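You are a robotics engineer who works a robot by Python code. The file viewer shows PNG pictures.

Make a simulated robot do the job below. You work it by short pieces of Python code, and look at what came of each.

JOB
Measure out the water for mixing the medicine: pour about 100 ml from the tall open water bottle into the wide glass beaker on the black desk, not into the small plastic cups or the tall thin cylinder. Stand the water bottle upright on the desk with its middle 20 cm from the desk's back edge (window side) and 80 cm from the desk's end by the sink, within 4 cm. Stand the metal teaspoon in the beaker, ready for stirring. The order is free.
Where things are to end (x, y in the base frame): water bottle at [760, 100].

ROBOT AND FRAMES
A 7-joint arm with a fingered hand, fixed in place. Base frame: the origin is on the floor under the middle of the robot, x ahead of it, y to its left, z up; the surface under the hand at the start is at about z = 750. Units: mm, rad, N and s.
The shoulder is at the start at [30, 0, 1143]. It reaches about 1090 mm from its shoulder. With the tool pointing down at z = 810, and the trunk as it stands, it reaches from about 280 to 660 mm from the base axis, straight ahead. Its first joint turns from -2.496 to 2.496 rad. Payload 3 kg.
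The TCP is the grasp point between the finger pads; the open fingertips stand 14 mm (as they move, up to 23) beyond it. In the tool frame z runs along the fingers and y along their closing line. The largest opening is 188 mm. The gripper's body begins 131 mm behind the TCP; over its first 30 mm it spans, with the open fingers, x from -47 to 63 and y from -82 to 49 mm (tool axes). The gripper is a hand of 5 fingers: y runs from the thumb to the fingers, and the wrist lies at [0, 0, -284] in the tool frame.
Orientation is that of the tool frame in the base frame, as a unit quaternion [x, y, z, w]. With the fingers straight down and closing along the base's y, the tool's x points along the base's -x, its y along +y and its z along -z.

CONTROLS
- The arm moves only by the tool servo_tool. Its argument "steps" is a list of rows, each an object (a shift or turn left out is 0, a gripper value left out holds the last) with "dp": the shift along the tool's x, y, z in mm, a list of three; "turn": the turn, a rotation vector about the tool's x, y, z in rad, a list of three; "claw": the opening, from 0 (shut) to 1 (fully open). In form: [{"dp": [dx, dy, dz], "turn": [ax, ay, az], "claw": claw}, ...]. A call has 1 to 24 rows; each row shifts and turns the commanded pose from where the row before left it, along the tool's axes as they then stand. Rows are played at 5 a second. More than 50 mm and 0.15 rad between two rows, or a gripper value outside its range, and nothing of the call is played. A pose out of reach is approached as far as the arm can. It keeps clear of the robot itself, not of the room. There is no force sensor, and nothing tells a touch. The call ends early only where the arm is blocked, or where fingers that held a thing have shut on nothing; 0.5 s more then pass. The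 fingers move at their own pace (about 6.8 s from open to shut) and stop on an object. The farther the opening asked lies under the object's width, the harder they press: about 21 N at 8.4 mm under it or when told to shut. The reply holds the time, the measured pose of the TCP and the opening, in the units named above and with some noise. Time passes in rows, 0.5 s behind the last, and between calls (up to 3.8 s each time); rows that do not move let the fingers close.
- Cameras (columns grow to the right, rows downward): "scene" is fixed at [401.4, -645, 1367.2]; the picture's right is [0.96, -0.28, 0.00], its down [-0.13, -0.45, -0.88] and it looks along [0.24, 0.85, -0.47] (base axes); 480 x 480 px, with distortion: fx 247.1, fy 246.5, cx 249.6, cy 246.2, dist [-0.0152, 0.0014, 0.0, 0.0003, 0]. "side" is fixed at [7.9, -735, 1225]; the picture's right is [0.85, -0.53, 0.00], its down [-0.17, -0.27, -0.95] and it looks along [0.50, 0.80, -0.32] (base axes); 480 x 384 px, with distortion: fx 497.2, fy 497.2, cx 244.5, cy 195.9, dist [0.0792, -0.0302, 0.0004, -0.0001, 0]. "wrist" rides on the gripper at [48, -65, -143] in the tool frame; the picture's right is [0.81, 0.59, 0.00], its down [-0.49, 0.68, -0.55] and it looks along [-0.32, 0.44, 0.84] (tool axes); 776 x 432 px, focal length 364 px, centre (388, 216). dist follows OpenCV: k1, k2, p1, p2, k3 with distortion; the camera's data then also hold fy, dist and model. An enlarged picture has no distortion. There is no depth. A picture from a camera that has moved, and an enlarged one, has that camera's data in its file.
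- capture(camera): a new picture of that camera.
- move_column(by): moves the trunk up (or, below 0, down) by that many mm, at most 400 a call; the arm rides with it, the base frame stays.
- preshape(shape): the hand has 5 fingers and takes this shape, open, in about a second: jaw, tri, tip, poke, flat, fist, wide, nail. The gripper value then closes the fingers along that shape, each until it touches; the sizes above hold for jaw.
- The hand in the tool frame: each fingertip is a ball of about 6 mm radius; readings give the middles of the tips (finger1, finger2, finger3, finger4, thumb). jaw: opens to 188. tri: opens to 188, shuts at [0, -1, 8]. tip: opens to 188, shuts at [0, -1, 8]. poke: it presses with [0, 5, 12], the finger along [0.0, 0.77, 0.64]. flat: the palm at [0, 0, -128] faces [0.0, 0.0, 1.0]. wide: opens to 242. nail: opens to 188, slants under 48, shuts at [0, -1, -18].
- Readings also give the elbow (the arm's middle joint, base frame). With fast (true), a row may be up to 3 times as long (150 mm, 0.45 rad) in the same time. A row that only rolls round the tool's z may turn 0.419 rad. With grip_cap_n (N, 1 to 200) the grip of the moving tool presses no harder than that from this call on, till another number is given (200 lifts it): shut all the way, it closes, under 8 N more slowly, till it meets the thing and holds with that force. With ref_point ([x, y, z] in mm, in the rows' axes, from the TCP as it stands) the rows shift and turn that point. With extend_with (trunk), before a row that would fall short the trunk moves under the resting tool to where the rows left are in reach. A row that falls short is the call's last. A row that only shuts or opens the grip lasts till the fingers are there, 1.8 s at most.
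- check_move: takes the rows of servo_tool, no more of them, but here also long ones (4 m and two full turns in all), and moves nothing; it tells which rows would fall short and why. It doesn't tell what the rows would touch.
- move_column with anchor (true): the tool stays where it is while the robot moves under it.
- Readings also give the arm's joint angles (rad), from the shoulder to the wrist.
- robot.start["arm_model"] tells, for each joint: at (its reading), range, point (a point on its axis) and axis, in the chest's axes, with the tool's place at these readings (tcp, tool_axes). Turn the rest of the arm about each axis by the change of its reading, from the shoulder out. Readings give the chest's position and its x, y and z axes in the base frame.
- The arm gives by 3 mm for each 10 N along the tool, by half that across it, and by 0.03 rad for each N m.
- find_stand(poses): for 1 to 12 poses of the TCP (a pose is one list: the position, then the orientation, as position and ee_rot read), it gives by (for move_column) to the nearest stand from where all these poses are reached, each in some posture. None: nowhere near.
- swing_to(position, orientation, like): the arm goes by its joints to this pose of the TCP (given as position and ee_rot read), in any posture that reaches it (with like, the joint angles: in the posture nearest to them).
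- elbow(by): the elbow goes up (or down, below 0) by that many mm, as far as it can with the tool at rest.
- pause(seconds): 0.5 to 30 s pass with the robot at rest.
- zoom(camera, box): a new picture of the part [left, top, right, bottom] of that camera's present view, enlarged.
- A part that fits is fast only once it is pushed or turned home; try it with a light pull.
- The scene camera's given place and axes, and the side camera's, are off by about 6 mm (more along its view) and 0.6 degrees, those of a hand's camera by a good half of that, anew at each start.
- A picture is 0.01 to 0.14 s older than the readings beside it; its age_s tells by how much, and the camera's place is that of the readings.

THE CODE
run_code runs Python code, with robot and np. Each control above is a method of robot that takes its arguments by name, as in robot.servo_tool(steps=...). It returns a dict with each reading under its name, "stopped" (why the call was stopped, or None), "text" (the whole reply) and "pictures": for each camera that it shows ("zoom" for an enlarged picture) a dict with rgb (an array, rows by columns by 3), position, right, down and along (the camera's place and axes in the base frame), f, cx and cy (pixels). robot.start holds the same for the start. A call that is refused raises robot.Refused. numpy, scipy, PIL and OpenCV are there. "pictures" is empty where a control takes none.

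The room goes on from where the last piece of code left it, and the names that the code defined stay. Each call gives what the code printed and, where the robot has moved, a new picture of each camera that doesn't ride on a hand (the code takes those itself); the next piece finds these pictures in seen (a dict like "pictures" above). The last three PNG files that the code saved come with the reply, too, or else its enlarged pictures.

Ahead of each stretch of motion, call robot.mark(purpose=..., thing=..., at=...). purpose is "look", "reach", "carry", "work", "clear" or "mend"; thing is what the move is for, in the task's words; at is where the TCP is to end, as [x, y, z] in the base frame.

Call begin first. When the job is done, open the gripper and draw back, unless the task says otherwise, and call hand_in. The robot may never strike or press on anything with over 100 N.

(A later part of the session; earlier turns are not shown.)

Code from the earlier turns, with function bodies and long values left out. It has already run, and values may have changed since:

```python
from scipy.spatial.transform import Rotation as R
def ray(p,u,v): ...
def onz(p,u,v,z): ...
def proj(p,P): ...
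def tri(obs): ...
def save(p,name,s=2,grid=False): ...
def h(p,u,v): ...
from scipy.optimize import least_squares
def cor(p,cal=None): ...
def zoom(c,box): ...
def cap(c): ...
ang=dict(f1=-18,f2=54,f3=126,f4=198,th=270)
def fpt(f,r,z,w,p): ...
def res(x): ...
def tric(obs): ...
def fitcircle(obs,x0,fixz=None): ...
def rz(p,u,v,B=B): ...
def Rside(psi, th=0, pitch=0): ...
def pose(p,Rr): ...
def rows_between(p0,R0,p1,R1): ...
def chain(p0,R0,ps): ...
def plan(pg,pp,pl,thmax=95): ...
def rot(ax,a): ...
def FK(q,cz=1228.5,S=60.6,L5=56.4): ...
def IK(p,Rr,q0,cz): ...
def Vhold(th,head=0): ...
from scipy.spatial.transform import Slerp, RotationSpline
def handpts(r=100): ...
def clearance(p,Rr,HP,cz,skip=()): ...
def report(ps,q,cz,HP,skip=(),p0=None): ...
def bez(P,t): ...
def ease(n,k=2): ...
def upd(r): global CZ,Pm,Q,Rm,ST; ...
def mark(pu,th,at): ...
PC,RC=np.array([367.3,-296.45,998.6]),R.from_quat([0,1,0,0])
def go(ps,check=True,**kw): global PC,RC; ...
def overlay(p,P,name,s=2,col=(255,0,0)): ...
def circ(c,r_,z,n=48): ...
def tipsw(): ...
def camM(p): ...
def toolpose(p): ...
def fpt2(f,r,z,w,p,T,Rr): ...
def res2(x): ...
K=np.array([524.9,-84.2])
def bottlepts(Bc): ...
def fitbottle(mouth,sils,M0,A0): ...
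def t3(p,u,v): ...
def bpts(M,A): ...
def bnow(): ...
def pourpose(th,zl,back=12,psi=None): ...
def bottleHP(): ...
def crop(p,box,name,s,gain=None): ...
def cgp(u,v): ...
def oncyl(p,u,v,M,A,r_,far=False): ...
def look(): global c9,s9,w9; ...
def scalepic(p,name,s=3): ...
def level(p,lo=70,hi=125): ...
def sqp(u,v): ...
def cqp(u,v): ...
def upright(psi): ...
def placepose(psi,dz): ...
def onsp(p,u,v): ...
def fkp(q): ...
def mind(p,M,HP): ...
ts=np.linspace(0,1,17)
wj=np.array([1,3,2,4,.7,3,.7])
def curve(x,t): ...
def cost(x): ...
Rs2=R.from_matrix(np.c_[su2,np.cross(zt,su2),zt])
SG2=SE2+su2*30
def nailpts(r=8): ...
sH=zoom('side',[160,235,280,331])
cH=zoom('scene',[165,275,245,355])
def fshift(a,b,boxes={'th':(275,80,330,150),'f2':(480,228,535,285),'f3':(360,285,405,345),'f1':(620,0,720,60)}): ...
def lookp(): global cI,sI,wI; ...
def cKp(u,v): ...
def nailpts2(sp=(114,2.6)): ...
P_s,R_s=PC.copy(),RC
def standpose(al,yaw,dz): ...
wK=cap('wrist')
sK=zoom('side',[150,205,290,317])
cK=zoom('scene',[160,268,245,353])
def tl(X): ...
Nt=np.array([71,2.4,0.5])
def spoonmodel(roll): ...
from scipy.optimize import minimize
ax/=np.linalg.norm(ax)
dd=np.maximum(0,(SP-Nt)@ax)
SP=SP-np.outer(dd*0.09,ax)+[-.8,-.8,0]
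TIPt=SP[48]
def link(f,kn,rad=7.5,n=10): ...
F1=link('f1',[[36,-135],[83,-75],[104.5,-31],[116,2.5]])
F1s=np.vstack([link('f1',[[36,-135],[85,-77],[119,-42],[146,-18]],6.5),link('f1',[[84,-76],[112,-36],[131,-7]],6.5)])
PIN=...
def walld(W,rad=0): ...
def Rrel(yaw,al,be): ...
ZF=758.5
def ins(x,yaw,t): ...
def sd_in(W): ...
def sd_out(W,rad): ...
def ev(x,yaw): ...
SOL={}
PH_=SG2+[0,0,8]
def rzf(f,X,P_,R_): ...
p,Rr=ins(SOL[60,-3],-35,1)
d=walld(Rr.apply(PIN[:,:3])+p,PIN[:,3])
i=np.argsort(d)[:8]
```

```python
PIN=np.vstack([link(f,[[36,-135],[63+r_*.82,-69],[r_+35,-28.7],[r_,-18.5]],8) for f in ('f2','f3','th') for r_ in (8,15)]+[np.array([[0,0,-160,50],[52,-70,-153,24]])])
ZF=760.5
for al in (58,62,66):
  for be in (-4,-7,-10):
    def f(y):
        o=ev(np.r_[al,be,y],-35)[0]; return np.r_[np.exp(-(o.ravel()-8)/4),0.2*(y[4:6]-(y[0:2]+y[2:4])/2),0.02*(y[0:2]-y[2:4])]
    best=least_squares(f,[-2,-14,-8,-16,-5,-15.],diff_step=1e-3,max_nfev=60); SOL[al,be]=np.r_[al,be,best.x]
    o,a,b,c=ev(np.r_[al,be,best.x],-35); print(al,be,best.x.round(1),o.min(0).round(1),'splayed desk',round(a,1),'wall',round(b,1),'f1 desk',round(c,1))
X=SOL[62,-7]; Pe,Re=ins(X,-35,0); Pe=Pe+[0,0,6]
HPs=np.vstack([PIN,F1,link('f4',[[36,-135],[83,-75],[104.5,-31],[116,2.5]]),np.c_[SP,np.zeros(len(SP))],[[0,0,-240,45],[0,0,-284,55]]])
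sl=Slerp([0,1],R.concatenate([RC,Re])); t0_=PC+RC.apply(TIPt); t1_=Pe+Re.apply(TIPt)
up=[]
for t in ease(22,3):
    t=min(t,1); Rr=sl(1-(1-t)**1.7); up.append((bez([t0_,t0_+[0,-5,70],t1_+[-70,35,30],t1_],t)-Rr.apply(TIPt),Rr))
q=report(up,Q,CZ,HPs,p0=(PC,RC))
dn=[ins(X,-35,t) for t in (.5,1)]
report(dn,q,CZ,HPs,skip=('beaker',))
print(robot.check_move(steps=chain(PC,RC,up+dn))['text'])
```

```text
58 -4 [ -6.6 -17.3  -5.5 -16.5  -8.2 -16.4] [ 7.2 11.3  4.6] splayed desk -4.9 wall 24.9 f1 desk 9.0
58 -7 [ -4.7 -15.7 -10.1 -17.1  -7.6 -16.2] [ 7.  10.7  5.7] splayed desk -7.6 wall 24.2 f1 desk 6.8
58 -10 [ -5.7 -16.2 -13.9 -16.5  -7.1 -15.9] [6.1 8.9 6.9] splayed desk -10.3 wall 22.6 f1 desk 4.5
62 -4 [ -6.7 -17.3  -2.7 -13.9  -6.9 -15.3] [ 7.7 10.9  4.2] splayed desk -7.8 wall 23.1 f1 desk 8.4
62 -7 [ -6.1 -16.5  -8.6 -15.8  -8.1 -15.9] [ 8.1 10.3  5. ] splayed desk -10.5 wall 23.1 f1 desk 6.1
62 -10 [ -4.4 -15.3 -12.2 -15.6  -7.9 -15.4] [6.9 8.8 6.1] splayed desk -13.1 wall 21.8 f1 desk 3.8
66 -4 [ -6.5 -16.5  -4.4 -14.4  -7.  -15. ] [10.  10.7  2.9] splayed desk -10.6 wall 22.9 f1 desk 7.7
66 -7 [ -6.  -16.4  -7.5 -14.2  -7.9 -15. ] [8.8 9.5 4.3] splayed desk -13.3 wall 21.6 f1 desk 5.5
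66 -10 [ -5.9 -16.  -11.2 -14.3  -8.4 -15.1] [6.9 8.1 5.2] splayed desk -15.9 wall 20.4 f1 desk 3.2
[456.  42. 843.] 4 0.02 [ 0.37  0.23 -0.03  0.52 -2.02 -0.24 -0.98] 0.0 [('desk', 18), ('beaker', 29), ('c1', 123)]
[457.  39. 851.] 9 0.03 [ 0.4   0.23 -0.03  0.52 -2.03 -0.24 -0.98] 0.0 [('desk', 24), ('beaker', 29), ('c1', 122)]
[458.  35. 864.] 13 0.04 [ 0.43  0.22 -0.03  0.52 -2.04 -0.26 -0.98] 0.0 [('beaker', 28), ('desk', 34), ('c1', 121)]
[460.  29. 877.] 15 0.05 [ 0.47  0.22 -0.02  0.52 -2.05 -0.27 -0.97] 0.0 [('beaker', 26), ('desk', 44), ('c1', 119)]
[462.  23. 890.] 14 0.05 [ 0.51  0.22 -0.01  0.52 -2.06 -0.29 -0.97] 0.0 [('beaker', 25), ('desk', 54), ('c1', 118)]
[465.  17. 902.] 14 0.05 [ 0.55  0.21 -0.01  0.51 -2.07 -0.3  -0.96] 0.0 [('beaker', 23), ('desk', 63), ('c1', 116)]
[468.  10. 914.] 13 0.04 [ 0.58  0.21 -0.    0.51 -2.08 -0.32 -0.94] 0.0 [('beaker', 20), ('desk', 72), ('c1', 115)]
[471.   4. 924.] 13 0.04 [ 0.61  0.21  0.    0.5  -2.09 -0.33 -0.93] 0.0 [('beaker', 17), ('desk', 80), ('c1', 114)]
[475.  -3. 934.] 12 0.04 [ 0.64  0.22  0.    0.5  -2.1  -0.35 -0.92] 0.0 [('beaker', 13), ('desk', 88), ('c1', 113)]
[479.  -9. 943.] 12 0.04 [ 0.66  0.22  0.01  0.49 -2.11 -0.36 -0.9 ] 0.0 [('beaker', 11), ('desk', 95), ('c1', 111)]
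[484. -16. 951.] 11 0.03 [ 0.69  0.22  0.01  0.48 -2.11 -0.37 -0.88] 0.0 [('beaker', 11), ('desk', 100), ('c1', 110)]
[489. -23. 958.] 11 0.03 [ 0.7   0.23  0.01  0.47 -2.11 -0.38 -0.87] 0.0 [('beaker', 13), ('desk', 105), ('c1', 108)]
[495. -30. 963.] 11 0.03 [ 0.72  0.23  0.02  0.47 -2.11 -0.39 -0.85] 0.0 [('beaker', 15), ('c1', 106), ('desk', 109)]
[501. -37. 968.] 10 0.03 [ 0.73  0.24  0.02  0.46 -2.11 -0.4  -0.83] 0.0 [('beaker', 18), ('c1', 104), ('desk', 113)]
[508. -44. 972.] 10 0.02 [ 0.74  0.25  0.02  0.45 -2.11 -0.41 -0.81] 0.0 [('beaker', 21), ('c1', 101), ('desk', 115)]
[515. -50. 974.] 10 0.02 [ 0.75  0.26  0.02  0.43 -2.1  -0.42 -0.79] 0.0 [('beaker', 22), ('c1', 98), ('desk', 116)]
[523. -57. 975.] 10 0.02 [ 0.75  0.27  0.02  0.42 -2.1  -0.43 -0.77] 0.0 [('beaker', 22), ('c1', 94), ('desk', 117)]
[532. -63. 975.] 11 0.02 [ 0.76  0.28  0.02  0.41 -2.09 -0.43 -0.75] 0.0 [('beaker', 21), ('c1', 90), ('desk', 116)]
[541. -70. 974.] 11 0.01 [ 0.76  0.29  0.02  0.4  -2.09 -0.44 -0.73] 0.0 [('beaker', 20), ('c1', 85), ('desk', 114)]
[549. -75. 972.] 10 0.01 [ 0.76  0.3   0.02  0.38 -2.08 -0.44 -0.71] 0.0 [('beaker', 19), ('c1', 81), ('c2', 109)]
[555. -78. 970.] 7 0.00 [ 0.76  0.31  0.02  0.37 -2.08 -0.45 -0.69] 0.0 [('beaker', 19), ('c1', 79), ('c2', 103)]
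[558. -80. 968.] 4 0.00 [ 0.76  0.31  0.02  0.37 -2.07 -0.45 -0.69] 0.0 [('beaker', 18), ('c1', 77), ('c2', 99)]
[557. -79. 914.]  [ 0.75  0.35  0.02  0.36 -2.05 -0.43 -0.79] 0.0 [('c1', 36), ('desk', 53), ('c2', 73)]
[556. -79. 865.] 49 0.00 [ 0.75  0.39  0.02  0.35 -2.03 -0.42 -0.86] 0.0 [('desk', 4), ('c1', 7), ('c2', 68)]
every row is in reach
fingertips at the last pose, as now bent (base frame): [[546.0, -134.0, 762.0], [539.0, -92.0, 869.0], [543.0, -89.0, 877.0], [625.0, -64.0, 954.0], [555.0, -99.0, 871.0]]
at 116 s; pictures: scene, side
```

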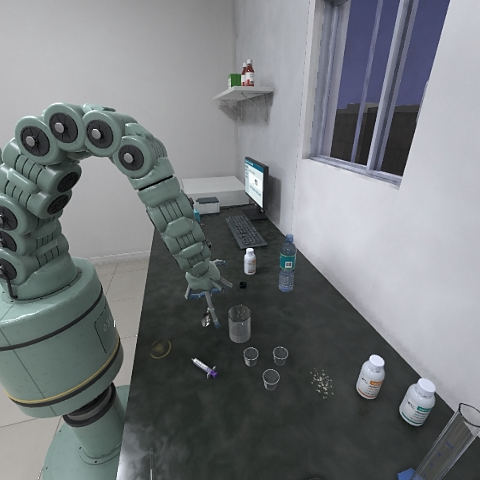

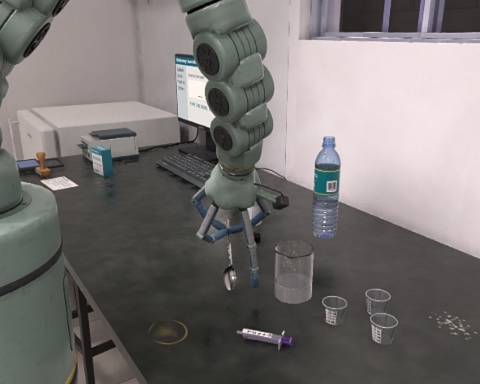

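```python
YW=-13
def f(y):
    o=ev(np.r_[58,-7,y],YW)[0]; return np.r_[np.exp(-(o.ravel()-8)/4),0.2*(y[4:6]-(y[0:2]+y[2:4])/2),0.02*(y[0:2]-y[2:4])]
y0=(SOL[58,-7][2:].reshape(3,2)@rot('z',np.radians(22))[:2,:2].T).ravel()
best=least_squares(f,y0,diff_step=1e-3,max_nfev=80); X=np.r_[58,-7,best.x]; o,a,b,c=ev(X,YW); print(X,o.min(0),a,b,c); print(o[::2].round(1))
Pe,Re=ins(X,YW,0); Pe=Pe+[0,0,6]
sl=Slerp([0,1],R.concatenate([RC,Re])); t0_=PC+RC.apply(TIPt); t1_=Pe+Re.apply(TIPt)
up=[]
for t in ease(22,3):
    t=min(t,1); Rr=sl(1-(1-t)**1.7); up.append((bez([t0_,t0_+[-5,-3,95],t1_+[-85,40,32],t1_],t)-Rr.apply(TIPt),Rr))
q=report(up,Q,CZ,HPs,p0=(PC,RC))
dn=[ins(X,YW,t) for t in (.5,1)]
report(dn,q,CZ,np.vstack([HPs,F1s]),skip=('beaker',))
print(robot.check_move(steps=chain(PC,RC,up+dn))['text'])
```

```text
[ 58.     -7.      0.938 -17.209  -2.985 -19.576  -1.13  -18.064] [ 6.981 10.632  5.734] -7.607256156851349 24.07653505115389 6.756058459006226
[[ 19.9  17.1 101.9]
 [ 15.1  12.4  92.2]
 [ 12.2  11.5  82.5]
 [ 10.5  11.3  72.8]
 [ 10.1  11.2  63.1]
 [ 10.3  11.   53.4]
 [ 10.6  10.9  43.8]
 [ 10.6  10.8  34.2]
 [ 10.2  10.7  24.7]
 [  9.7  10.7  15.2]
 [  7.   10.6   5.7]]
[455.  43. 844.] 5 0.01 [ 0.37  0.23 -0.04  0.52 -2.03 -0.24 -0.97] 0.0 [('desk', 19), ('beaker', 29), ('c1', 123)]
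[455.  41. 854.] 10 0.02 [ 0.4   0.23 -0.04  0.51 -2.06 -0.25 -0.95] 0.0 [('desk', 27), ('beaker', 29), ('c1', 123)]
[454.  38. 868.] 14 0.03 [ 0.43  0.22 -0.05  0.51 -2.09 -0.28 -0.93] 0.0 [('beaker', 29), ('desk', 39), ('c1', 123)]
[454.  34. 883.] 16 0.04 [ 0.47  0.22 -0.05  0.5  -2.13 -0.3  -0.9 ] 0.0 [('beaker', 28), ('desk', 52), ('c1', 124)]
[454.  30. 897.] 15 0.04 [ 0.5   0.22 -0.05  0.49 -2.16 -0.33 -0.88] 0.0 [('beaker', 26), ('desk', 63), ('c1', 124)]
[455.  25. 910.] 14 0.04 [ 0.53  0.22 -0.05  0.48 -2.19 -0.35 -0.86] 0.0 [('beaker', 24), ('desk', 74), ('c1', 125)]
[457.  21. 922.] 13 0.03 [ 0.56  0.22 -0.05  0.47 -2.21 -0.37 -0.84] 0.0 [('beaker', 21), ('desk', 83), ('c1', 125)]
[459.  16. 933.] 12 0.03 [ 0.59  0.23 -0.05  0.45 -2.23 -0.39 -0.82] 0.0 [('beaker', 18), ('desk', 92), ('c1', 126)]
[462.  11. 942.] 11 0.03 [ 0.61  0.23 -0.05  0.44 -2.24 -0.41 -0.8 ] 0.0 [('beaker', 17), ('desk', 99), ('c1', 125)]
[466.   5. 950.] 10 0.03 [ 0.63  0.24 -0.05  0.42 -2.25 -0.43 -0.78] 0.0 [('beaker', 17), ('desk', 105), ('c1', 125)]
[471.  -0. 957.] 10 0.03 [ 0.65  0.25 -0.04  0.41 -2.26 -0.45 -0.76] 0.0 [('beaker', 18), ('desk', 110), ('c1', 124)]
[476.  -6. 963.] 10 0.02 [ 0.66  0.26 -0.04  0.39 -2.27 -0.46 -0.74] 0.0 [('beaker', 20), ('desk', 114), ('c1', 122)]
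[482. -12. 968.] 10 0.02 [ 0.68  0.27 -0.04  0.38 -2.27 -0.48 -0.72] 0.0 [('beaker', 23), ('desk', 117), ('c1', 120)]
[489. -18. 972.] 10 0.02 [ 0.69  0.28 -0.04  0.36 -2.27 -0.49 -0.7 ] 0.0 [('beaker', 25), ('c1', 117), ('desk', 119)]
[496. -24. 974.] 10 0.02 [ 0.7   0.29 -0.04  0.34 -2.27 -0.51 -0.67] 0.0 [('beaker', 26), ('c1', 113), ('desk', 121)]
[505. -30. 975.] 11 0.02 [ 0.7   0.31 -0.04  0.32 -2.27 -0.52 -0.64] 0.0 [('beaker', 26), ('c1', 109), ('desk', 121)]
[514. -36. 975.] 11 0.01 [ 0.71  0.32 -0.04  0.3  -2.27 -0.54 -0.61] 0.0 [('beaker', 25), ('c1', 105), ('desk', 120)]
[524. -42. 974.] 12 0.01 [ 0.71  0.34 -0.04  0.27 -2.27 -0.55 -0.58] 0.0 [('beaker', 24), ('c1', 100), ('desk', 118)]
[535. -49. 972.] 13 0.01 [ 0.71  0.36 -0.04  0.25 -2.26 -0.56 -0.54] 0.0 [('beaker', 21), ('c1', 96), ('desk', 115)]
[545. -54. 969.] 12 0.01 [ 0.72  0.38 -0.04  0.22 -2.26 -0.57 -0.51] 0.0 [('beaker', 19), ('c1', 92), ('c2', 111)]
[552. -58. 967.] 8 0.00 [ 0.72  0.39 -0.04  0.21 -2.25 -0.58 -0.48] 0.0 [('beaker', 19), ('c1', 90), ('c2', 105)]
[556. -60. 965.] 4 0.00 [ 0.72  0.4  -0.04  0.2  -2.25 -0.58 -0.47] 0.0 [('beaker', 18), ('c1', 88), ('c2', 102)]
[554. -61. 911.]  [ 0.72  0.43 -0.04  0.2  -2.26 -0.56 -0.54] 0.0 [('c1', 25), ('desk', 40), ('c2', 45)]
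[552. -62. 862.] 49 0.00 [ 0.73  0.47 -0.04  0.19 -2.27 -0.54 -0.59] 0.0 [('desk', -9), ('c1', 11), ('c2', 44)]
every row is in reach
fingertips at the last pose, as now bent (base frame): [[562.0, -123.0, 763.0], [541.0, -80.0, 868.0], [544.0, -75.0, 875.0], [611.0, -16.0, 947.0], [559.0, -80.0, 869.0]]
at 116 s; pictures: scene, side
```

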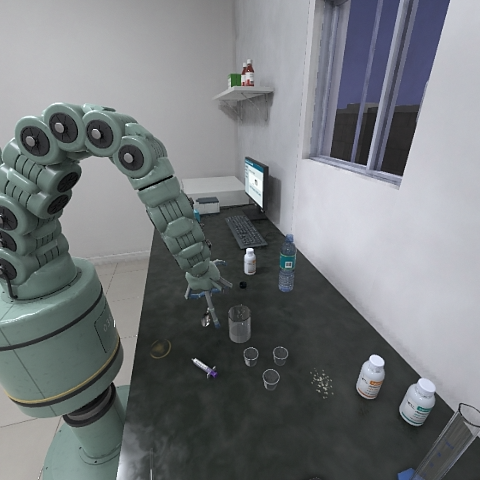

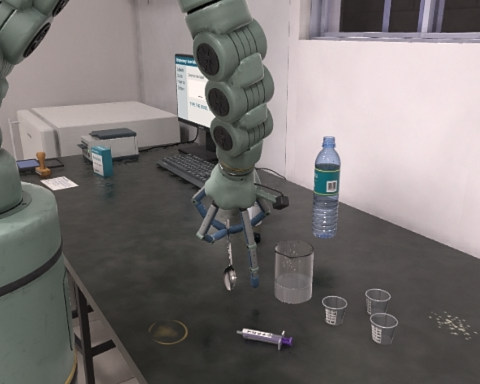

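```python
YW=-9; X=np.r_[58,-7,(X[2:].reshape(3,2)@rot('z',np.radians(4))[:2,:2].T).ravel()]; print(ev(X,YW)[0].min(0))
Pe,Re=ins(X,YW,0); Pe=Pe+[0,0,6]
sl=Slerp([0,1],R.concatenate([RC,Re])); t1_=Pe+Re.apply(TIPt)
up=[]
for t in ease(22,3):
    t=min(t,1); Rr=sl(1-(1-t)**1.7); up.append((bez([t0_,t0_+[-5,-3,95],t1_+[-85,40,32],t1_],t)-Rr.apply(TIPt),Rr))
mark('carry','metal teaspoon',ins(X,YW,1)[0])
r=go(up)
def looks():
    global wK,sK,cK
    wK=cap('wrist'); sK=zoom('side',[215,150,415,310]); cK=zoom('scene',[195,255,290,350])
    pw,rw=toolpose(wK); print('cam pose err',pw-PC)
    BK=np.vstack([circ(K,35.2,844.8),circ(K,35,751)])
    overlay(wK,np.vstack([rw.apply(SP)+pw,BK]),'a.png'); overlay(sK,np.vstack([RC.apply(SP)+PC,RC.apply(F1[:,:3])+PC,BK]),'b.png',3); overlay(cK,np.vstack([RC.apply(SP)+PC,RC.apply(F1[:,:3])+PC,BK]),'c.png',2)
looks()
```

```text
[ 6.981 10.632  5.734]
t 119.2 stopped stopped in row 13: the held thing left the tool; the commanded pose is now the measured one pos [477.7  -8.9 967.4] w 0.2 q [ 0.754  0.271 -0.136  0.361 -2.176 -0.506 -0.735] 
 tips [[127.1, -41.2, -7.6], [4.3, 5.8, -17.6], [-3.9, 7.0, -18.5], [-130.5, -42.0, -12.0], [0.1, -2.5, -20.1]]
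 err [-76.57   48.765   2.099] [-6.087  0.181 -1.727]
clock: 119.2
position: [477.7, -8.9, 967.4]
ee_rot: [-0.547, 0.712, 0.312, 0.31]
width: 0.2
shape: nail
fingertips: [[127.1, -41.2, -7.6], [4.3, 5.8, -17.6], [-3.9, 7.0, -18.5], [-130.5, -42.0, -12.0], [0.1, -2.5, -20.1]]
joint angles: [0.754, 0.271, -0.136, 0.361, -2.176, -0.506, -0.735]
elbow: [328.3, -193.5, 1313.5]
joints allow a turn about the tool's z of: [3.665, -2.269]
trunk travel left (down, up): [-102.0, 388.0]
chest position: [-1.3, 1.1, 1078.4]
chest axes: [[1.0, 0.0, 0.0001], [0.0, 1.0, 0.0], [-0.0001, 0.0, 1.0]]
stopped in row 13: the held thing left the tool; the commanded pose is now the measured one
cam pose err [-75.035  48.834  -0.009]
at 119 s; pictures: scene, side, a.png, b.png, c.png
```

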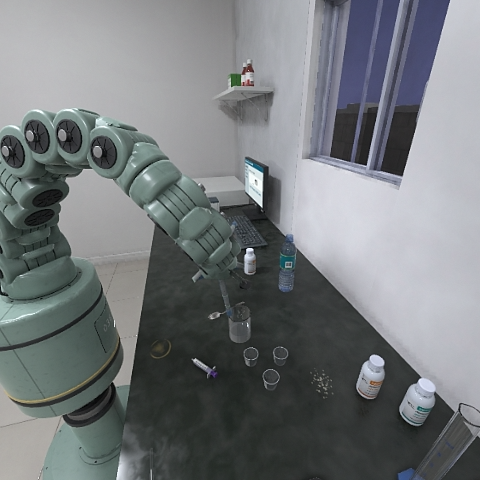

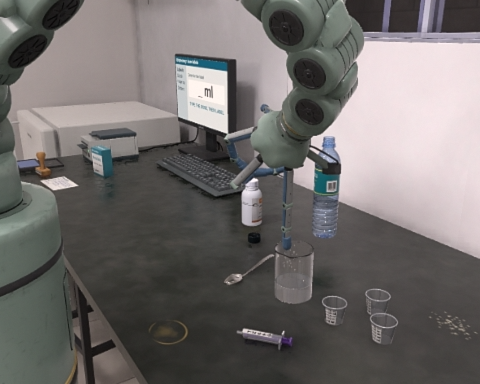

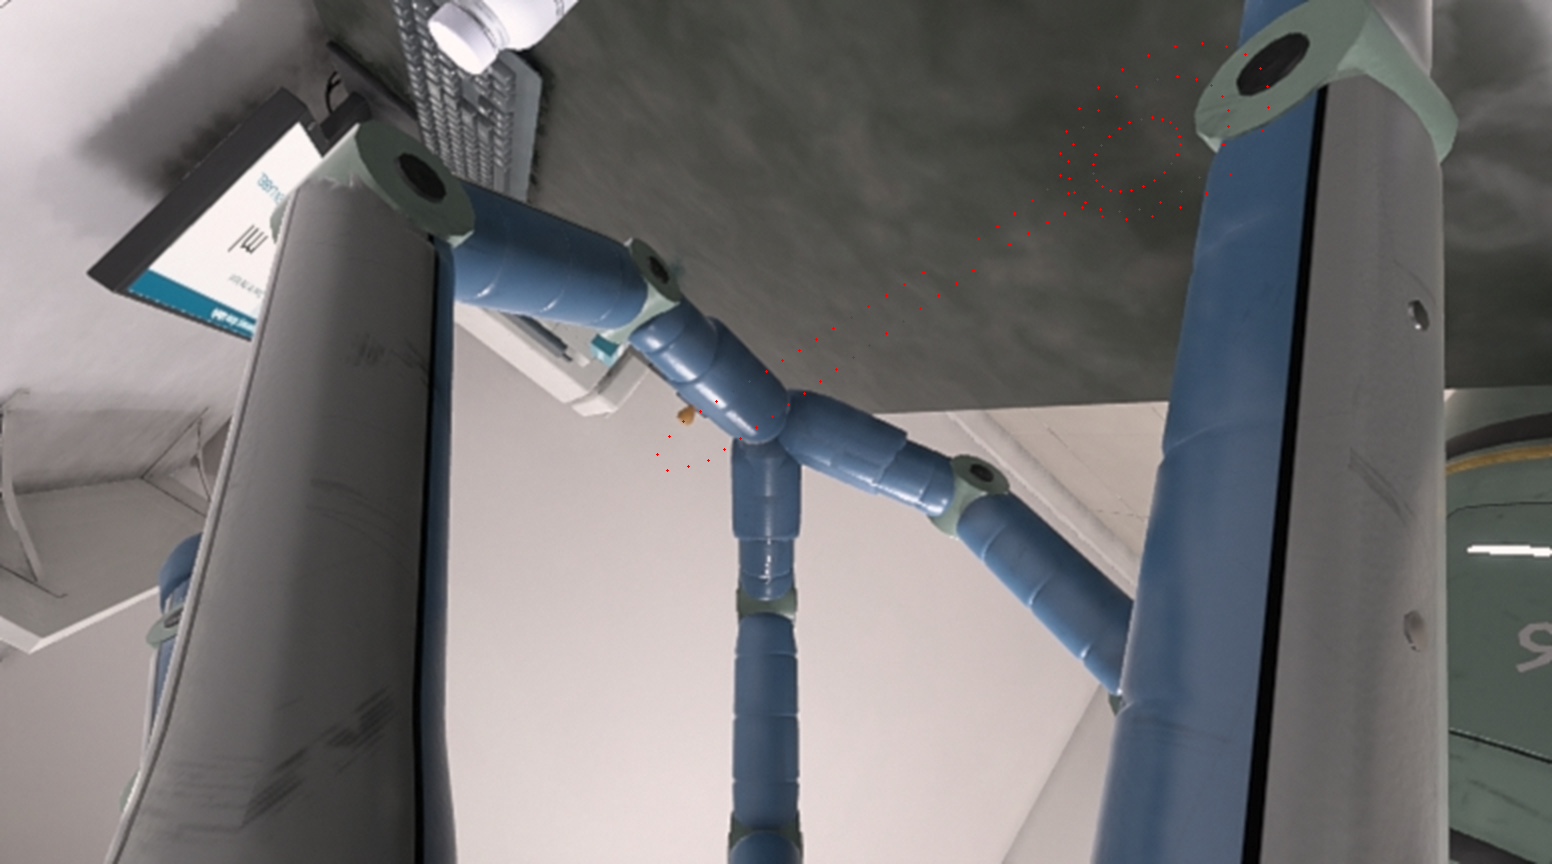

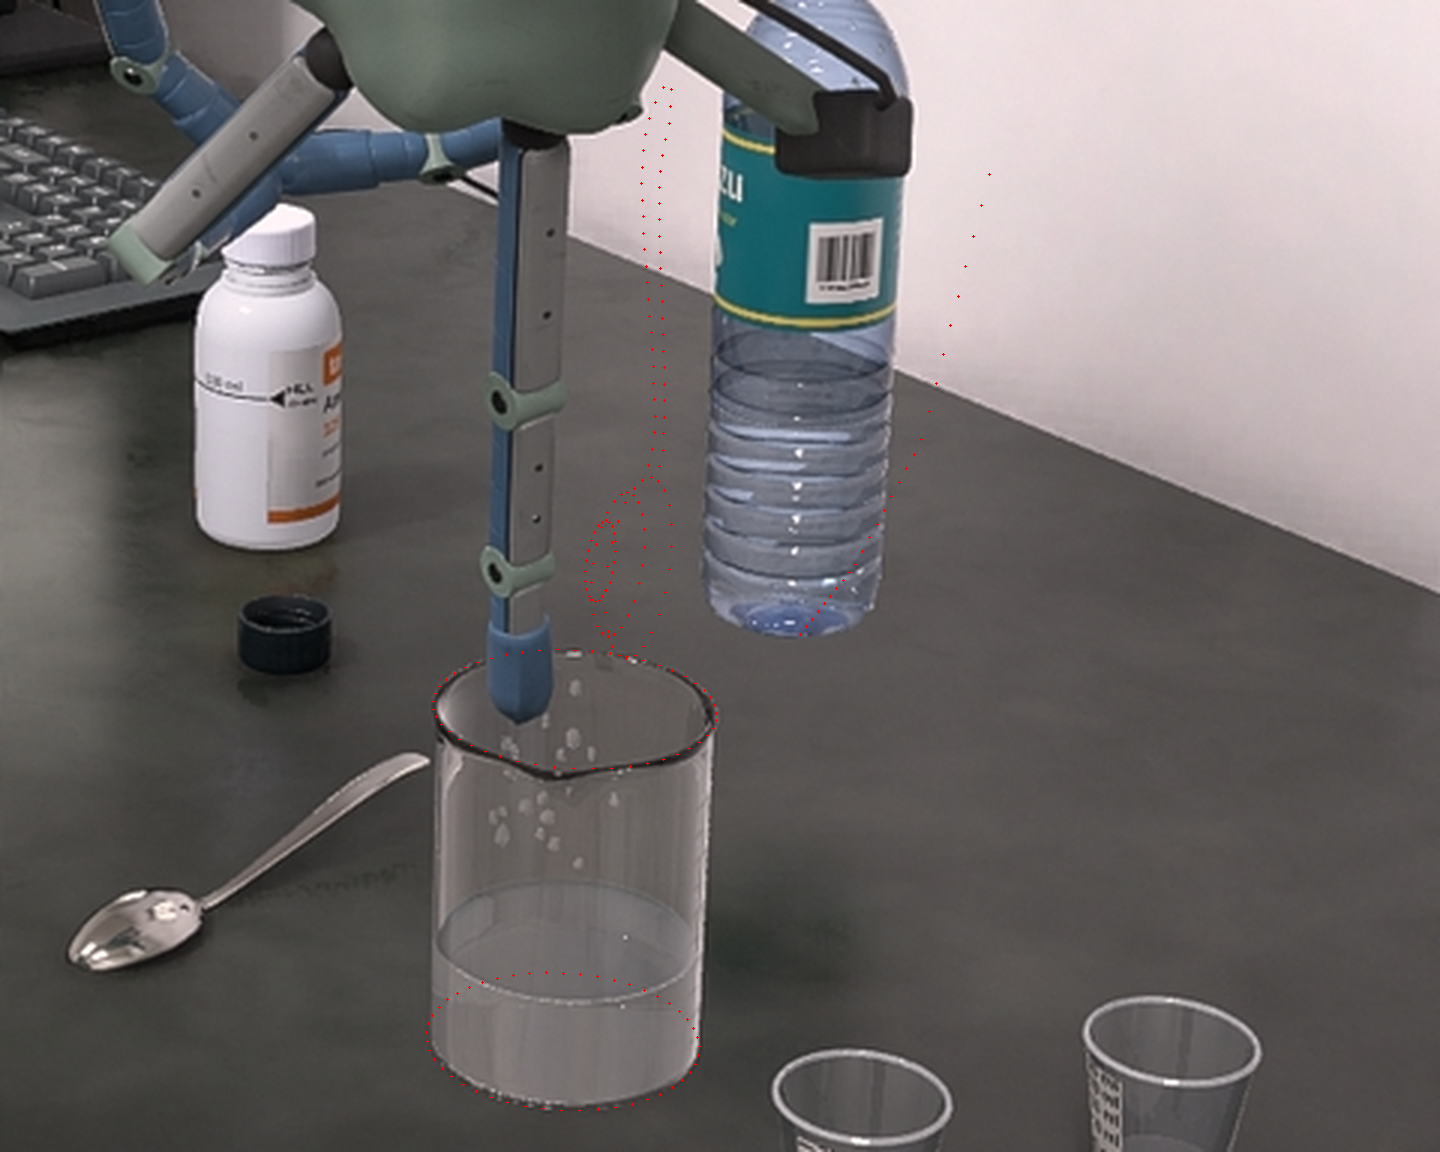

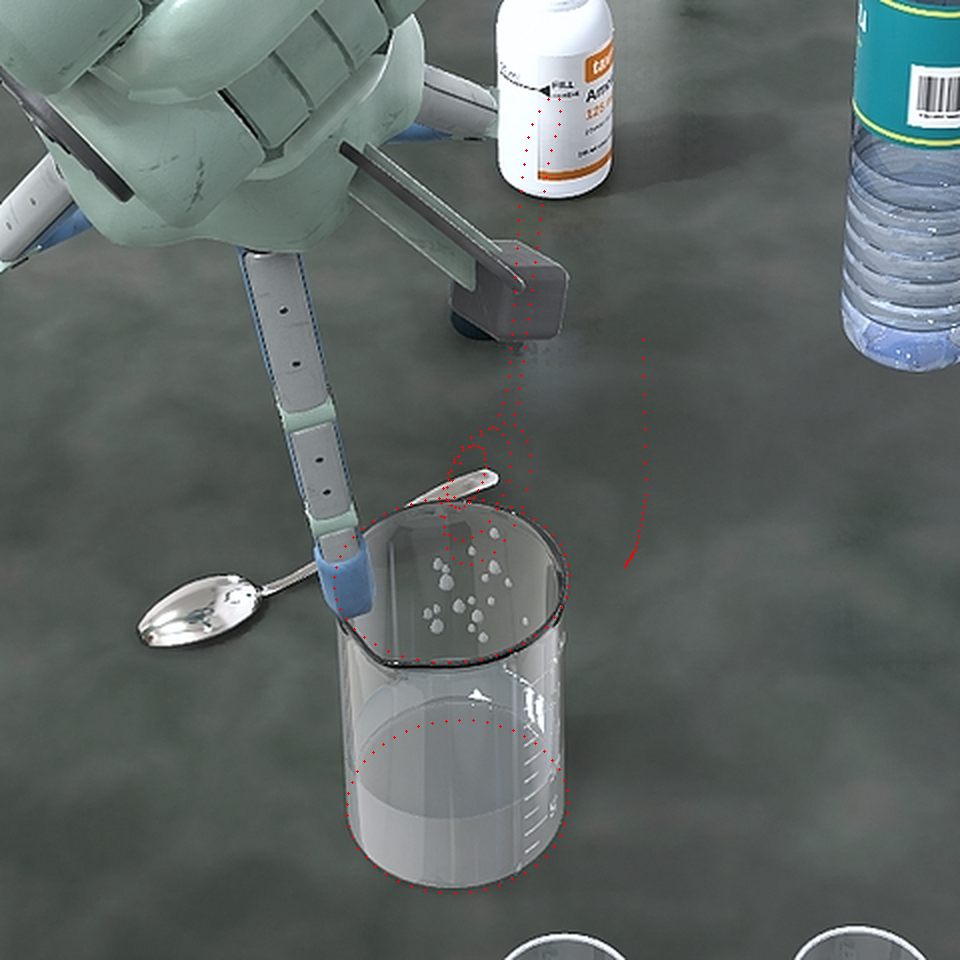

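```python
PC,RC=Pm.copy(),Rm
sM=zoom('side',[210,235,290,299]); cM=zoom('scene',[186,270,266,350])
save(sM,'a.png',3); crop(cM,[110,170,370,330],'b.png',6)
```

```text
at 119 s; pictures: a.png, b.png
```

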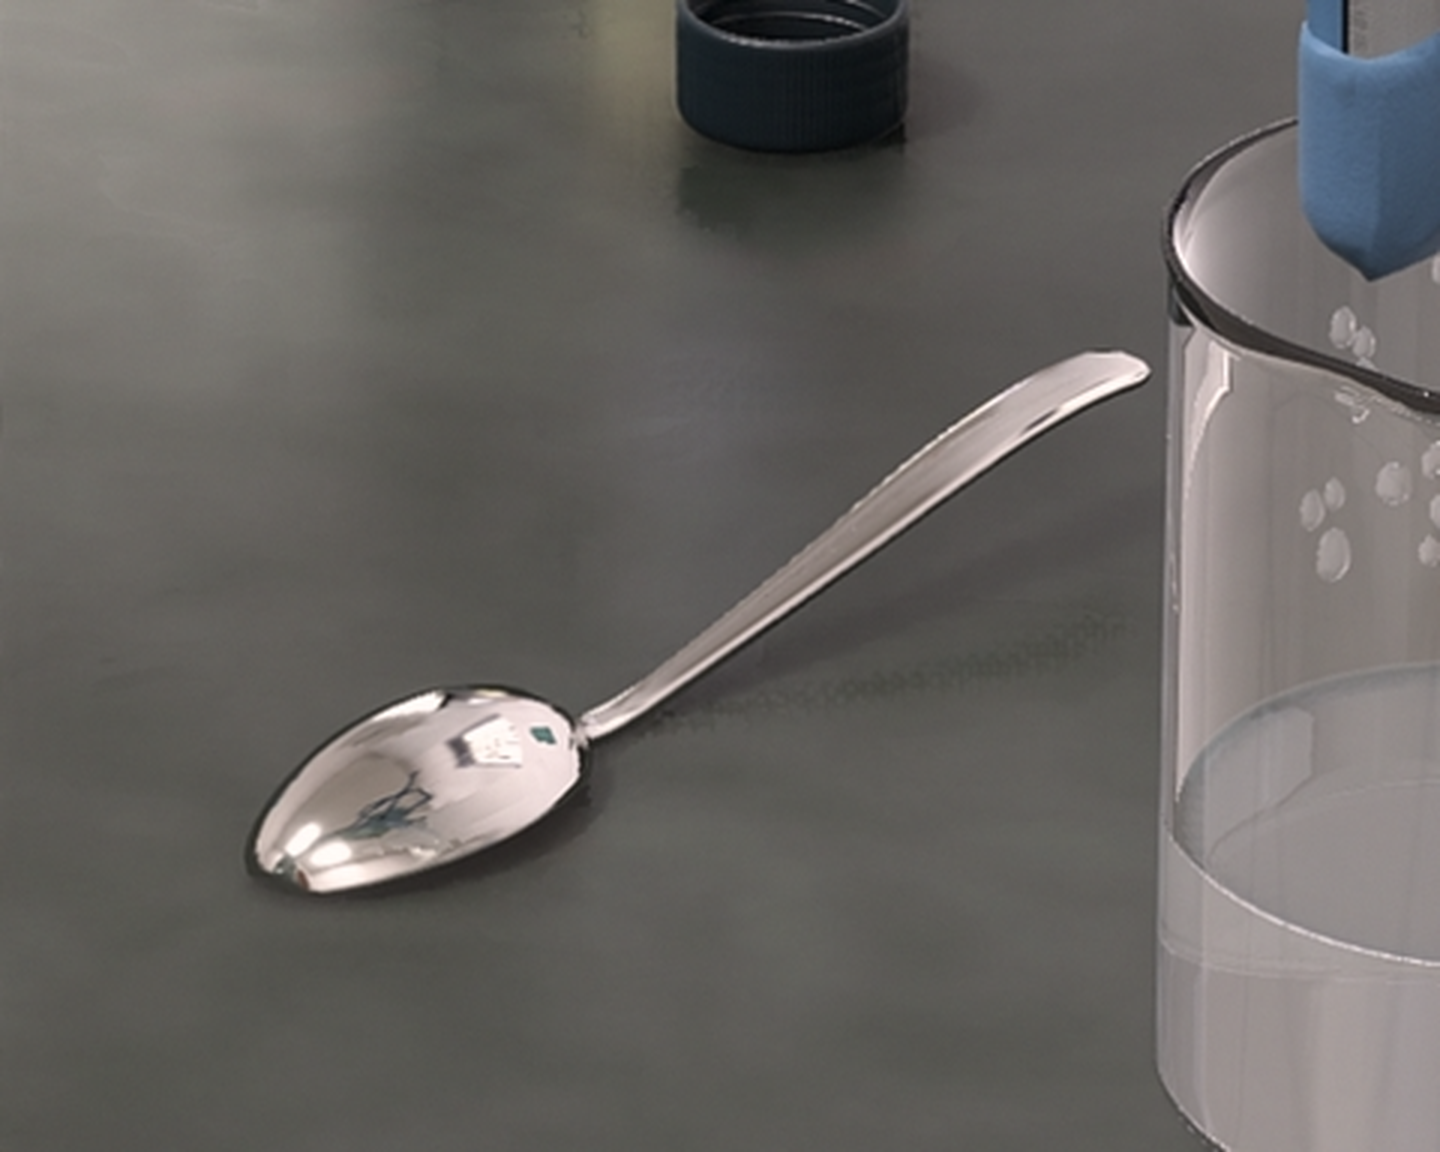

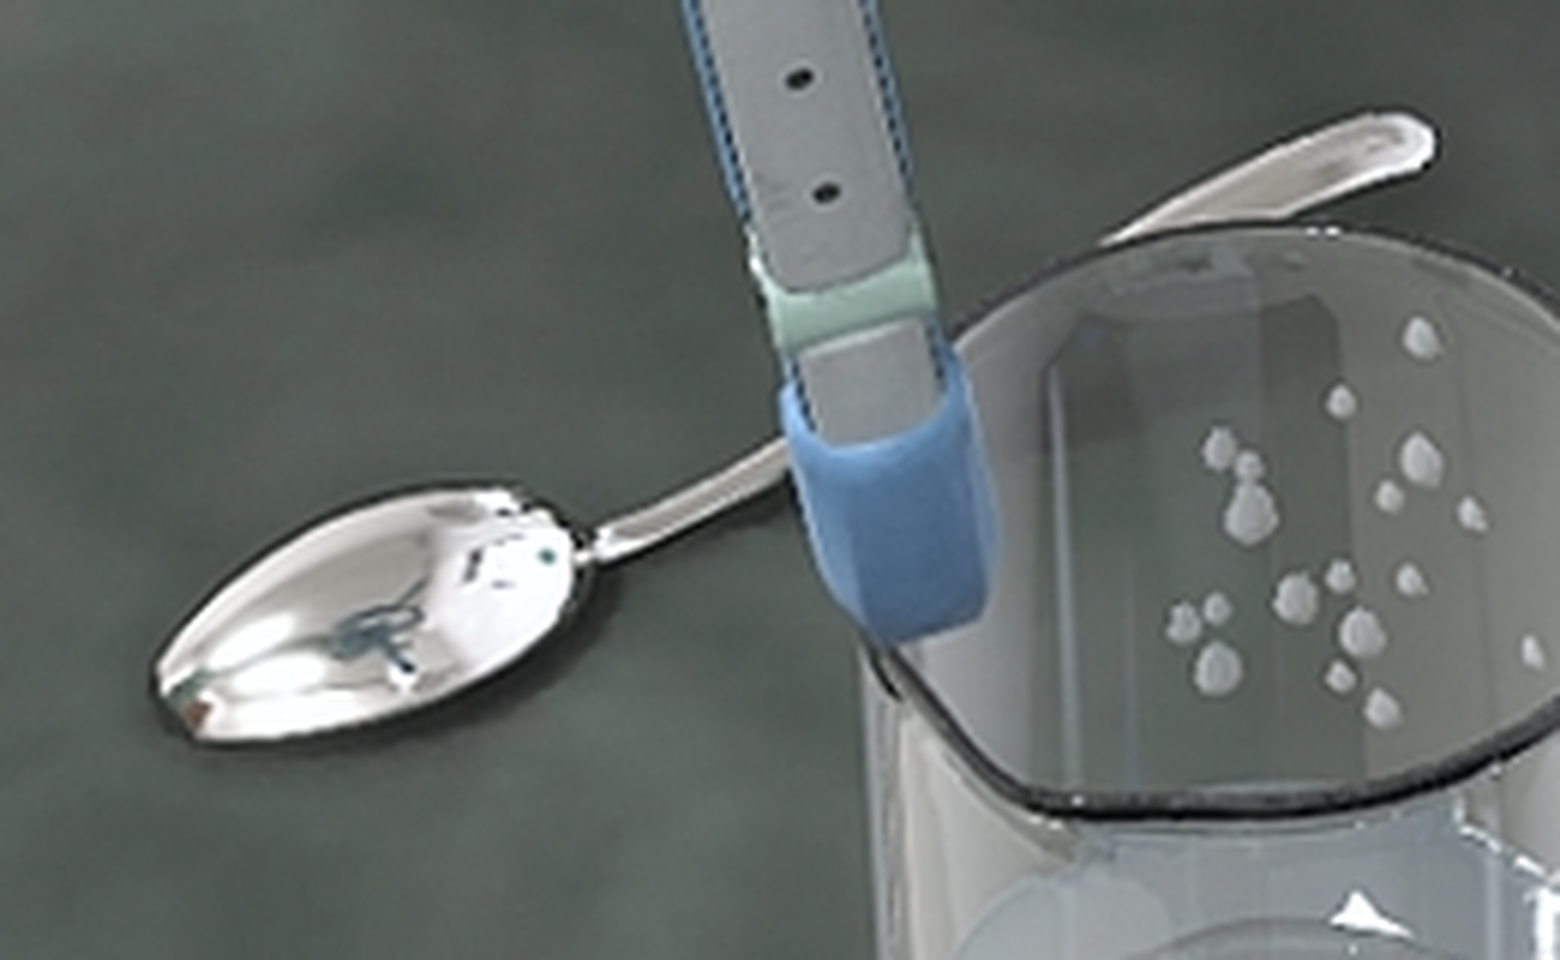

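```python
def cMp(u,v): return (cM,110+u/6,170+v/6)
E4,e=tric([t3(sM,1140,360),cMp(1432,132)]); N4,e2=tric([t3(sM,580,735),cMp(582,552)]); T4,e3=tric([t3(sM,268,883),cMp(165,712)]); print(E4,e,N4,e2,T4,e3,np.linalg.norm(E4-T4))
su=np.r_[(T4-E4)[:2],0]; su/=np.linalg.norm(su); sn=np.cross([0,0,1],su); SE=E4; print(su,np.degrees(np.arctan2(su[1],su[0])))
for u,v in [(1140,360),(1100,373),(1050,396),(1000,428),(950,463),(900,501),(800,578),(700,658),(625,712),(580,735),(268,883)]: print(onsp(*t3(sM,u,v)))
```

```text
[572.097  46.271 766.447] [0.2, 0.2] [479.981  22.345 754.096] [0.6, 0.6] [437.882  17.176 749.762] [0.1, 0.1] 138.342150692984
[-0.977 -0.212  0.   ] -167.76876425077424
(np.float64(-0.2), np.float64(16.2))
(np.float64(6.6), np.float64(16.8))
(np.float64(15.1), np.float64(16.7))
(np.float64(23.5), np.float64(15.4))
(np.float64(31.8), np.float64(13.8))
(np.float64(40.0), np.float64(11.8))
(np.float64(56.2), np.float64(7.7))
(np.float64(72.1), np.float64(3.3))
(np.float64(83.8), np.float64(0.8))
(np.float64(90.8), np.float64(0.5))
(np.float64(137.4), np.float64(-0.2))
at 119 s; pictures: none, as the robot has not moved
```

```python
def tripts(r_,splay=True):
    k1=np.interp(r_,[6,57,76,90,100],[50,73,79,82,80]); z1=np.interp(r_,[6,57,100],[-60,-68,-73]); k2=r_+np.interp(r_,[6,57,76,90,100],[16,16,10.5,2.6,-4.7]); z2=np.interp(r_,[6,57,100],[-24,-24,-28])
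    P=[link(f,[[36,-135],[k1,z1],[k2,z2],[r_,8]],7.5,6) for f in ('f2','f3','th')]+[link(f,[[36,-135],[85,-77],[119,-42],[146,-18]],7.5,6) for f in ('f1','f4')]
    return np.vstack(P+[np.array([[0,0,-160,50],[0,0,-200,38],[0,0,-240,40],[0,0,-284,48],[52,-70,-153,24]])])
SGs=20; HG=np.r_[(E4+su*SGs)[:2],766.0]; ha=su*np.cos(np.radians(7))+np.array([0,0,-np.sin(np.radians(7))]); hl=np.cross([0,0,1],su); hn=np.cross(ha,hl); print(HG,ha,hl,hn)
def Rgrip(tilt,dro):
    t=np.radians(tilt); z0=-hn*np.cos(t)+hl*np.sin(t); y0=np.cross(z0,ha)
    return R.from_matrix(np.c_[ha,y0,z0])*R.from_euler('y',dro,degrees=True)
def armclear(q,cz):
    pts=FK(q,cz)[2][6:-1]; return clearance(np.zeros(3),R.identity(),np.c_[pts,np.full(len(pts),52)],cz,('trunk',))[0]
GT=np.array([0,-1,7.])
for tilt in (40,47,55):
    for dro in (0,12,20,28,36):
        Rr=Rgrip(tilt,dro); p=HG-Rr.apply(GT)
        q=np.array([-.6,.4,-.2,.3,-1.2,.5,0])
        for k in range(2): q,e=IK(p,Rr,q,CZ)
        print(tilt,dro,q.round(2),round(e,1),clearance(p,Rr,tripts(14),CZ),armclear(q,CZ))
```

```text
[552.551  42.034 766.   ] [-0.97  -0.21  -0.122] [ 0.212 -0.977  0.   ] [-0.119 -0.026  0.993]
40 0 [-0.49  0.4  -0.04  0.33 -0.83  0.33 -0.57] 0.0 [('desk', -2), ('cap', 34), ('bottle', 52)] ('med', 139)
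40 12 [-0.4   0.46 -0.07  0.2  -0.59  0.45 -0.88] 0.0 [('desk', -1), ('cap', 26), ('bottle', 57)] ('med', 99)
40 20 [-0.37  0.53 -0.07  0.08 -0.54  0.57 -1.05] 0.0 [('desk', -2), ('cap', 23), ('bottle', 64)] ('med', 77)
40 28 [-0.43  0.61 -0.01 -0.06 -0.56  0.68 -1.24] 12.4 [('desk', -3), ('cap', 22), ('med', 51)] ('med', 69)
40 36 [-0.42  0.6   0.   -0.04 -0.51  0.68 -1.23] 42.9 [('desk', -4), ('cap', 24), ('med', 40)] ('med', 73)
47 0 [-0.49  0.44 -0.08  0.29 -0.82  0.38 -0.53] 0.0 [('desk', -3), ('cap', 27), ('bottle', 50)] ('med', 123)
47 12 [-0.43  0.5  -0.08  0.16 -0.66  0.5  -0.82] 0.0 [('desk', -2), ('cap', 19), ('bottle', 55)] ('med', 79)
47 20 [-0.43  0.58 -0.06  0.02 -0.65  0.62 -1.04] 0.0 [('desk', -3), ('cap', 17), ('med', 49)] ('med', 55)
47 28 [-0.48  0.62 -0.01 -0.05 -0.63  0.68 -1.17] 21.9 [('desk', -4), ('cap', 17), ('med', 30)] ('med', 53)
47 36 [-0.47  0.61  0.01 -0.03 -0.57  0.68 -1.15] 51.5 [('desk', -5), ('med', 18), ('cap', 20)] ('med', 58)
55 0 [-0.51  0.48 -0.11  0.25 -0.85  0.45 -0.5 ] 0.0 [('desk', -4), ('cap', 21), ('bottle', 48)] ('med', 109)
55 12 [-0.48  0.56 -0.08  0.1  -0.75  0.57 -0.81] 0.0 [('desk', -3), ('cap', 12), ('bottle', 53)] ('med', 61)
55 20 [-0.52  0.65 -0.04 -0.05 -0.78  0.67 -1.08] 7.0 [('desk', -4), ('cap', 9), ('med', 27)] ('med', 39)
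55 28 [-0.54  0.63 -0.   -0.05 -0.71  0.68 -1.09] 34.6 [('desk', -4), ('med', 4), ('cap', 11)] ('med', 40)
55 36 [-0.52  0.62  0.01 -0.03 -0.65  0.68 -1.07] 63.2 [('med', -8), ('desk', -5), ('cap', 14)] ('med', 44)
at 119 s; pictures: none, as the robot has not moved
```

```python
Rg2=Rgrip(50,16); GT=np.array([0,-0.5,8.]); Pg2=HG-Rg2.apply(GT)
adir=Rg2.apply([0,0,1]).copy(); adir[2]=0; adir/=np.linalg.norm(adir); adir=adir*np.cos(.45)+np.array([0,0,-np.sin(.45)])
Ph=Pg2-adir*26
q=np.array([-.45,.5,-.1,.1,-.7,.55,-.9])
for k in range(2): q,e=IK(Ph,Rg2,q,CZ)
qh=q; print(qh,e,IK(Pg2,Rg2,q,CZ)); qr,_=IK(PC,RC,Q,CZ)
HPt=tripts(30)
def cost(x):
    qs=np.array([curve(x,t) for t in ts]); F=[FK(q,CZ)[:2] for q in qs]; P=np.array([f[0] for f in F]); Ms=np.array([f[1] for f in F])
    r=[(np.diff(qs,axis=0)*wj*60).ravel(),np.diff(P,axis=0).ravel(),100*np.diff(Ms,axis=0).ravel(),2*np.diff(P,2,axis=0).ravel()]
    r+=[4*np.maximum(0,min(45,8+200*t,9+200*(1-t))-mind(a,b,HPt)) for t,(a,b) in zip(ts[1:-1],F[1:-1])]
    r+=[2000*np.maximum(0,qs[:,3]-.6),2000*np.maximum(0,np.abs(qs[:,5])-.62),2000*np.maximum(0,np.abs(qs[:,2])-.54)]
    return np.concatenate(r)
so=least_squares(cost,np.concatenate([qr+(qh-qr)*t for t in (.25,.5,.75)]),max_nfev=60); print(so.cost)
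fine=np.linspace(0,1,200); Ff=[fkp(curve(so.x,t)) for t in fine]
ds=np.r_[0,np.cumsum([np.hypot(np.linalg.norm(a[0]-b[0])/300,(a[1].inv()*b[1]).magnitude()) for a,b in zip(Ff[:-1],Ff[1:])])]; print(ds[-1])
reach=[fkp(curve(so.x,np.interp(t*ds[-1],ds,fine))) for t in ease(24,2)[:-1]]+[(Ph,Rg2)]
q=report(reach,Q,CZ,tripts(14),p0=(PC,RC))
print(robot.check_move(steps=chain(PC,RC,reach))['text'].split('\n')[0], clearance(PC,RC,tripts(100),CZ))
# expected release
def spoon_local():
    P=[]
    for s_ in np.arange(0,96,4.):
        hh=np.interp(s_,[0,13,23,36,66,80,88,95],[3,1.3,1.8,4.2,10.8,13.4,14.2,13.2]); w_=np.interp(s_,[0,7,32,80,95],[2,4.9,4,2.1,3]); P+=[[s_,w_,hh],[s_,-w_,hh]]
    for k,d in ((1,0),(.8,6),(.45,11)):
        for t in np.linspace(0,2*np.pi,24,endpoint=False): P.append([117.5+22.5*k*np.cos(t),14.5*k*np.sin(t),13.8-d])
    return np.array(P)
SL=spoon_local(); v=(SL-[SGs,0,1.6])@rot('y',np.radians(3.5)).T
SP=R.from_euler('y',-16,degrees=True).apply(np.c_[v[:,0],v[:,2],-v[:,1]])+[0,-.8,8]; TIPt=SP[48]; print(TIPt)
PIN=np.vstack([tripts(8)[:54],tripts(14)[:54],tripts(8)[-5:]]); F1a=F1.copy(); F1b=F1s[:30].copy()
for nm,F1 in (('tucked',F1a),('splayed',F1b)):
  for al,be in ((52,4),(56,0),(56,8),(62,8)):
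    def f(y):
        o=ev(np.r_[al,be,y],-160)[0]; return np.r_[np.exp(-(o.ravel()-8)/4),0.2*(y[4:6]-(y[0:2]+y[2:4])/2),0.02*(y[0:2]-y[2:4])]
    best=least_squares(f,[-8,14,-8,16,-8,15.],diff_step=1e-3,max_nfev=60); xs=np.r_[al,be,best.x]
    o,a,b,c=ev(xs,-160); print(nm,al,be,best.x.round(1),o.min(0).round(1),'splayed desk',round(a,1),'f1 desk',round(c,1),IK(*ins(xs,-160,0),np.array([-.5,.4,-.2,.3,-1,.5,1]),CZ))
```

```text
[-0.5    0.572 -0.061  0.037 -0.685  0.615 -0.966] 0.012746588362715059 (array([-0.464,  0.555, -0.061,  0.078, -0.681,  0.578, -0.918]), np.float64(0.04396882620159134))
8058.236014943359
2.226847987840391
[479.  -9. 966.] 2 0.04 [ 0.75  0.26 -0.14  0.37 -2.16 -0.49 -0.73] 0.0 [('beaker', 17), ('c1', 90), ('desk', 108)]
[481.  -8. 961.] 5 0.08 [ 0.73  0.24 -0.15  0.4  -2.13 -0.46 -0.73] 0.0 [('beaker', 22), ('c1', 90), ('desk', 110)]
[483.  -6. 956.] 6 0.10 [ 0.69  0.21 -0.16  0.43 -2.07 -0.43 -0.73] 0.0 [('beaker', 29), ('c1', 92), ('desk', 112)]
[486.  -5. 949.] 7 0.10 [ 0.65  0.18 -0.18  0.46 -2.   -0.39 -0.74] 0.0 [('beaker', 35), ('c1', 94), ('desk', 114)]
[489.  -3. 943.] 7 0.10 [ 0.59  0.16 -0.19  0.49 -1.92 -0.36 -0.74] 0.0 [('beaker', 40), ('c1', 97), ('desk', 116)]
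[493.  -0. 936.] 8 0.10 [ 0.52  0.15 -0.2   0.51 -1.83 -0.32 -0.74] 0.0 [('beaker', 44), ('c1', 100), ('desk', 117)]
[497.   3. 930.] 9 0.10 [ 0.44  0.13 -0.2   0.54 -1.73 -0.28 -0.74] 0.0 [('beaker', 47), ('c1', 104), ('desk', 118)]
[501.   6. 922.] 9 0.09 [ 0.35  0.12 -0.21  0.56 -1.61 -0.24 -0.74] 0.0 [('beaker', 48), ('c1', 108), ('desk', 118)]
[506.   9. 914.] 10 0.09 [ 0.25  0.12 -0.23  0.57 -1.5  -0.21 -0.72] 0.0 [('beaker', 50), ('c1', 112), ('bottle', 116)]
[511.  13. 906.] 11 0.09 [ 0.14  0.12 -0.24  0.58 -1.39 -0.17 -0.68] 0.0 [('beaker', 50), ('bottle', 106), ('c1', 117)]
[517.  17. 897.] 11 0.09 [ 0.05  0.13 -0.26  0.57 -1.34 -0.13 -0.58] 0.0 [('beaker', 51), ('bottle', 97), ('desk', 117)]
[522.  21. 889.] 11 0.09 [-0.04  0.14 -0.27  0.56 -1.4  -0.09 -0.39] 0.1 [('beaker', 51), ('bottle', 87), ('desk', 117)]
[528.  25. 881.] 10 0.09 [-0.08  0.16 -0.37  0.54 -1.63 -0.09  0.08] 0.2 [('beaker', 53), ('bottle', 78), ('desk', 109)]
[532.  29. 874.] 10 0.09 [-0.05  0.17 -0.51  0.51 -1.87 -0.13  0.58] 0.2 [('beaker', 56), ('bottle', 70), ('desk', 102)]
[536.  32. 867.] 9 0.09 [ 0.01  0.18 -0.61  0.46 -2.12 -0.17  1.02] 0.1 [('beaker', 60), ('bottle', 63), ('desk', 95)]
[538.  36. 860.] 8 0.10 [ 0.06  0.2  -0.63  0.41 -2.47 -0.21  1.44] 0.1 [('bottle', 58), ('beaker', 66), ('desk', 88)]
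[540.  41. 853.] 8 0.10 [ 0.11  0.23 -0.63  0.35 -2.76 -0.26  1.75] 0.1 [('bottle', 53), ('beaker', 69), ('desk', 81)]
[542.  45. 847.] 8 0.10 [ 0.14  0.25 -0.63  0.32 -2.86 -0.3   1.89] 13.5 [('bottle', 50), ('beaker', 73), ('desk', 74)]
[544.  49. 839.] 9 0.10 [ 0.14  0.25 -0.63  0.32 -2.86 -0.32  1.93] 37.0 [('bottle', 47), ('desk', 67), ('beaker', 77)]
[546.  54. 831.] 10 0.09 [ 0.15  0.25 -0.63  0.31 -2.86 -0.34  1.98] 60.5 [('bottle', 45), ('desk', 59), ('cap', 77)]
[550.  59. 821.] 12 0.09 [ 0.15  0.26 -0.63  0.3  -2.86 -0.35  2.03] 84.0 [('bottle', 43), ('desk', 49), ('cap', 61)]
[553.  65. 807.] 15 0.09 [ 0.16  0.27 -0.63  0.3  -2.86 -0.36  2.09] 106.9 [('desk', 35), ('bottle', 41), ('cap', 41)]
[554.  70. 792.] 16 0.06 [ 0.16  0.27 -0.63  0.3  -2.86 -0.36  2.13] 123.0 [('desk', 19), ('cap', 23), ('bottle', 41)]
[554.  72. 782.] 10 0.02 [ 0.16  0.28 -0.63  0.3  -2.86 -0.36  2.16] 129.3 [('desk', 9), ('cap', 12), ('med', 41)]
every row is in reach [('beaker', 14), ('c1', 91), ('desk', 106)]
[115.852   4.051  41.22 ]
tucked 52 4 [-10.3  -0.8  -8.2  13.4  -9.    5.8] [ 9.2 14.1 12.8] splayed desk 25.7 f1 desk 34.9 (array([-0.297,  0.23 , -0.051,  0.436, -0.988,  0.359,  0.649]), np.float64(0.06797668977105856))
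tucked 56 0 [-8.3  1.2 -7.   9.5 -7.6  5.1] [11.6 15.2 17.8] splayed desk 18.0 f1 desk 30.2 (array([-0.332,  0.225, -0.089,  0.465, -1.026,  0.348,  0.846]), np.float64(0.08008611339803731))
tucked 56 8 [ -8.    3.4 -12.6   6.8 -10.3   4.8] [11.3 14.3 14.5] splayed desk 24.8 f1 desk 35.5 (array([-0.332,  0.262, -0.073,  0.404, -0.948,  0.399,  0.595]), np.float64(0.05274874619279098))
tucked 62 8 [-8.6  2.8 -9.9  3.7 -9.3  3.4] [15.1 15.  19. ] splayed desk 18.3 f1 desk 32.4 (array([-0.372,  0.278, -0.11 ,  0.409, -0.956,  0.416,  0.698]), np.float64(0.05040589593529759))
splayed 52 4 [-3.9  4.5 -8.4 13.3 -5.7  7.6] [ 9.1 43.3 12.8] splayed desk 25.7 f1 desk 25.7 (array([-0.301,  0.236, -0.052,  0.425, -0.975,  0.365,  0.63 ]), np.float64(0.06428022507400534))
splayed 56 0 [-1.5  3.1 -3.6 10.6 -2.4  6.5] [12.  41.5 17.4] splayed desk 18.0 f1 desk 18.0 (array([-0.328,  0.23 , -0.088,  0.455, -1.019,  0.352,  0.826]), np.float64(0.07658491182795238))
splayed 56 8 [ -6.2   0.8 -10.4   8.3  -8.1   4.2] [11.7 43.4 14.2] splayed desk 24.8 f1 desk 24.8 (array([-0.326,  0.262, -0.073,  0.403, -0.952,  0.398,  0.591]), np.float64(0.052614077409330155))
splayed 62 8 [-5.6  2.1 -7.7  2.9 -6.6  2.5] [15.3 43.6 18. ] splayed desk 18.3 f1 desk 18.3 (array([-0.367,  0.28 , -0.11 ,  0.406, -0.958,  0.417,  0.691]), np.float64(0.04928769377149804))
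at 119 s; pictures: scene, side
```

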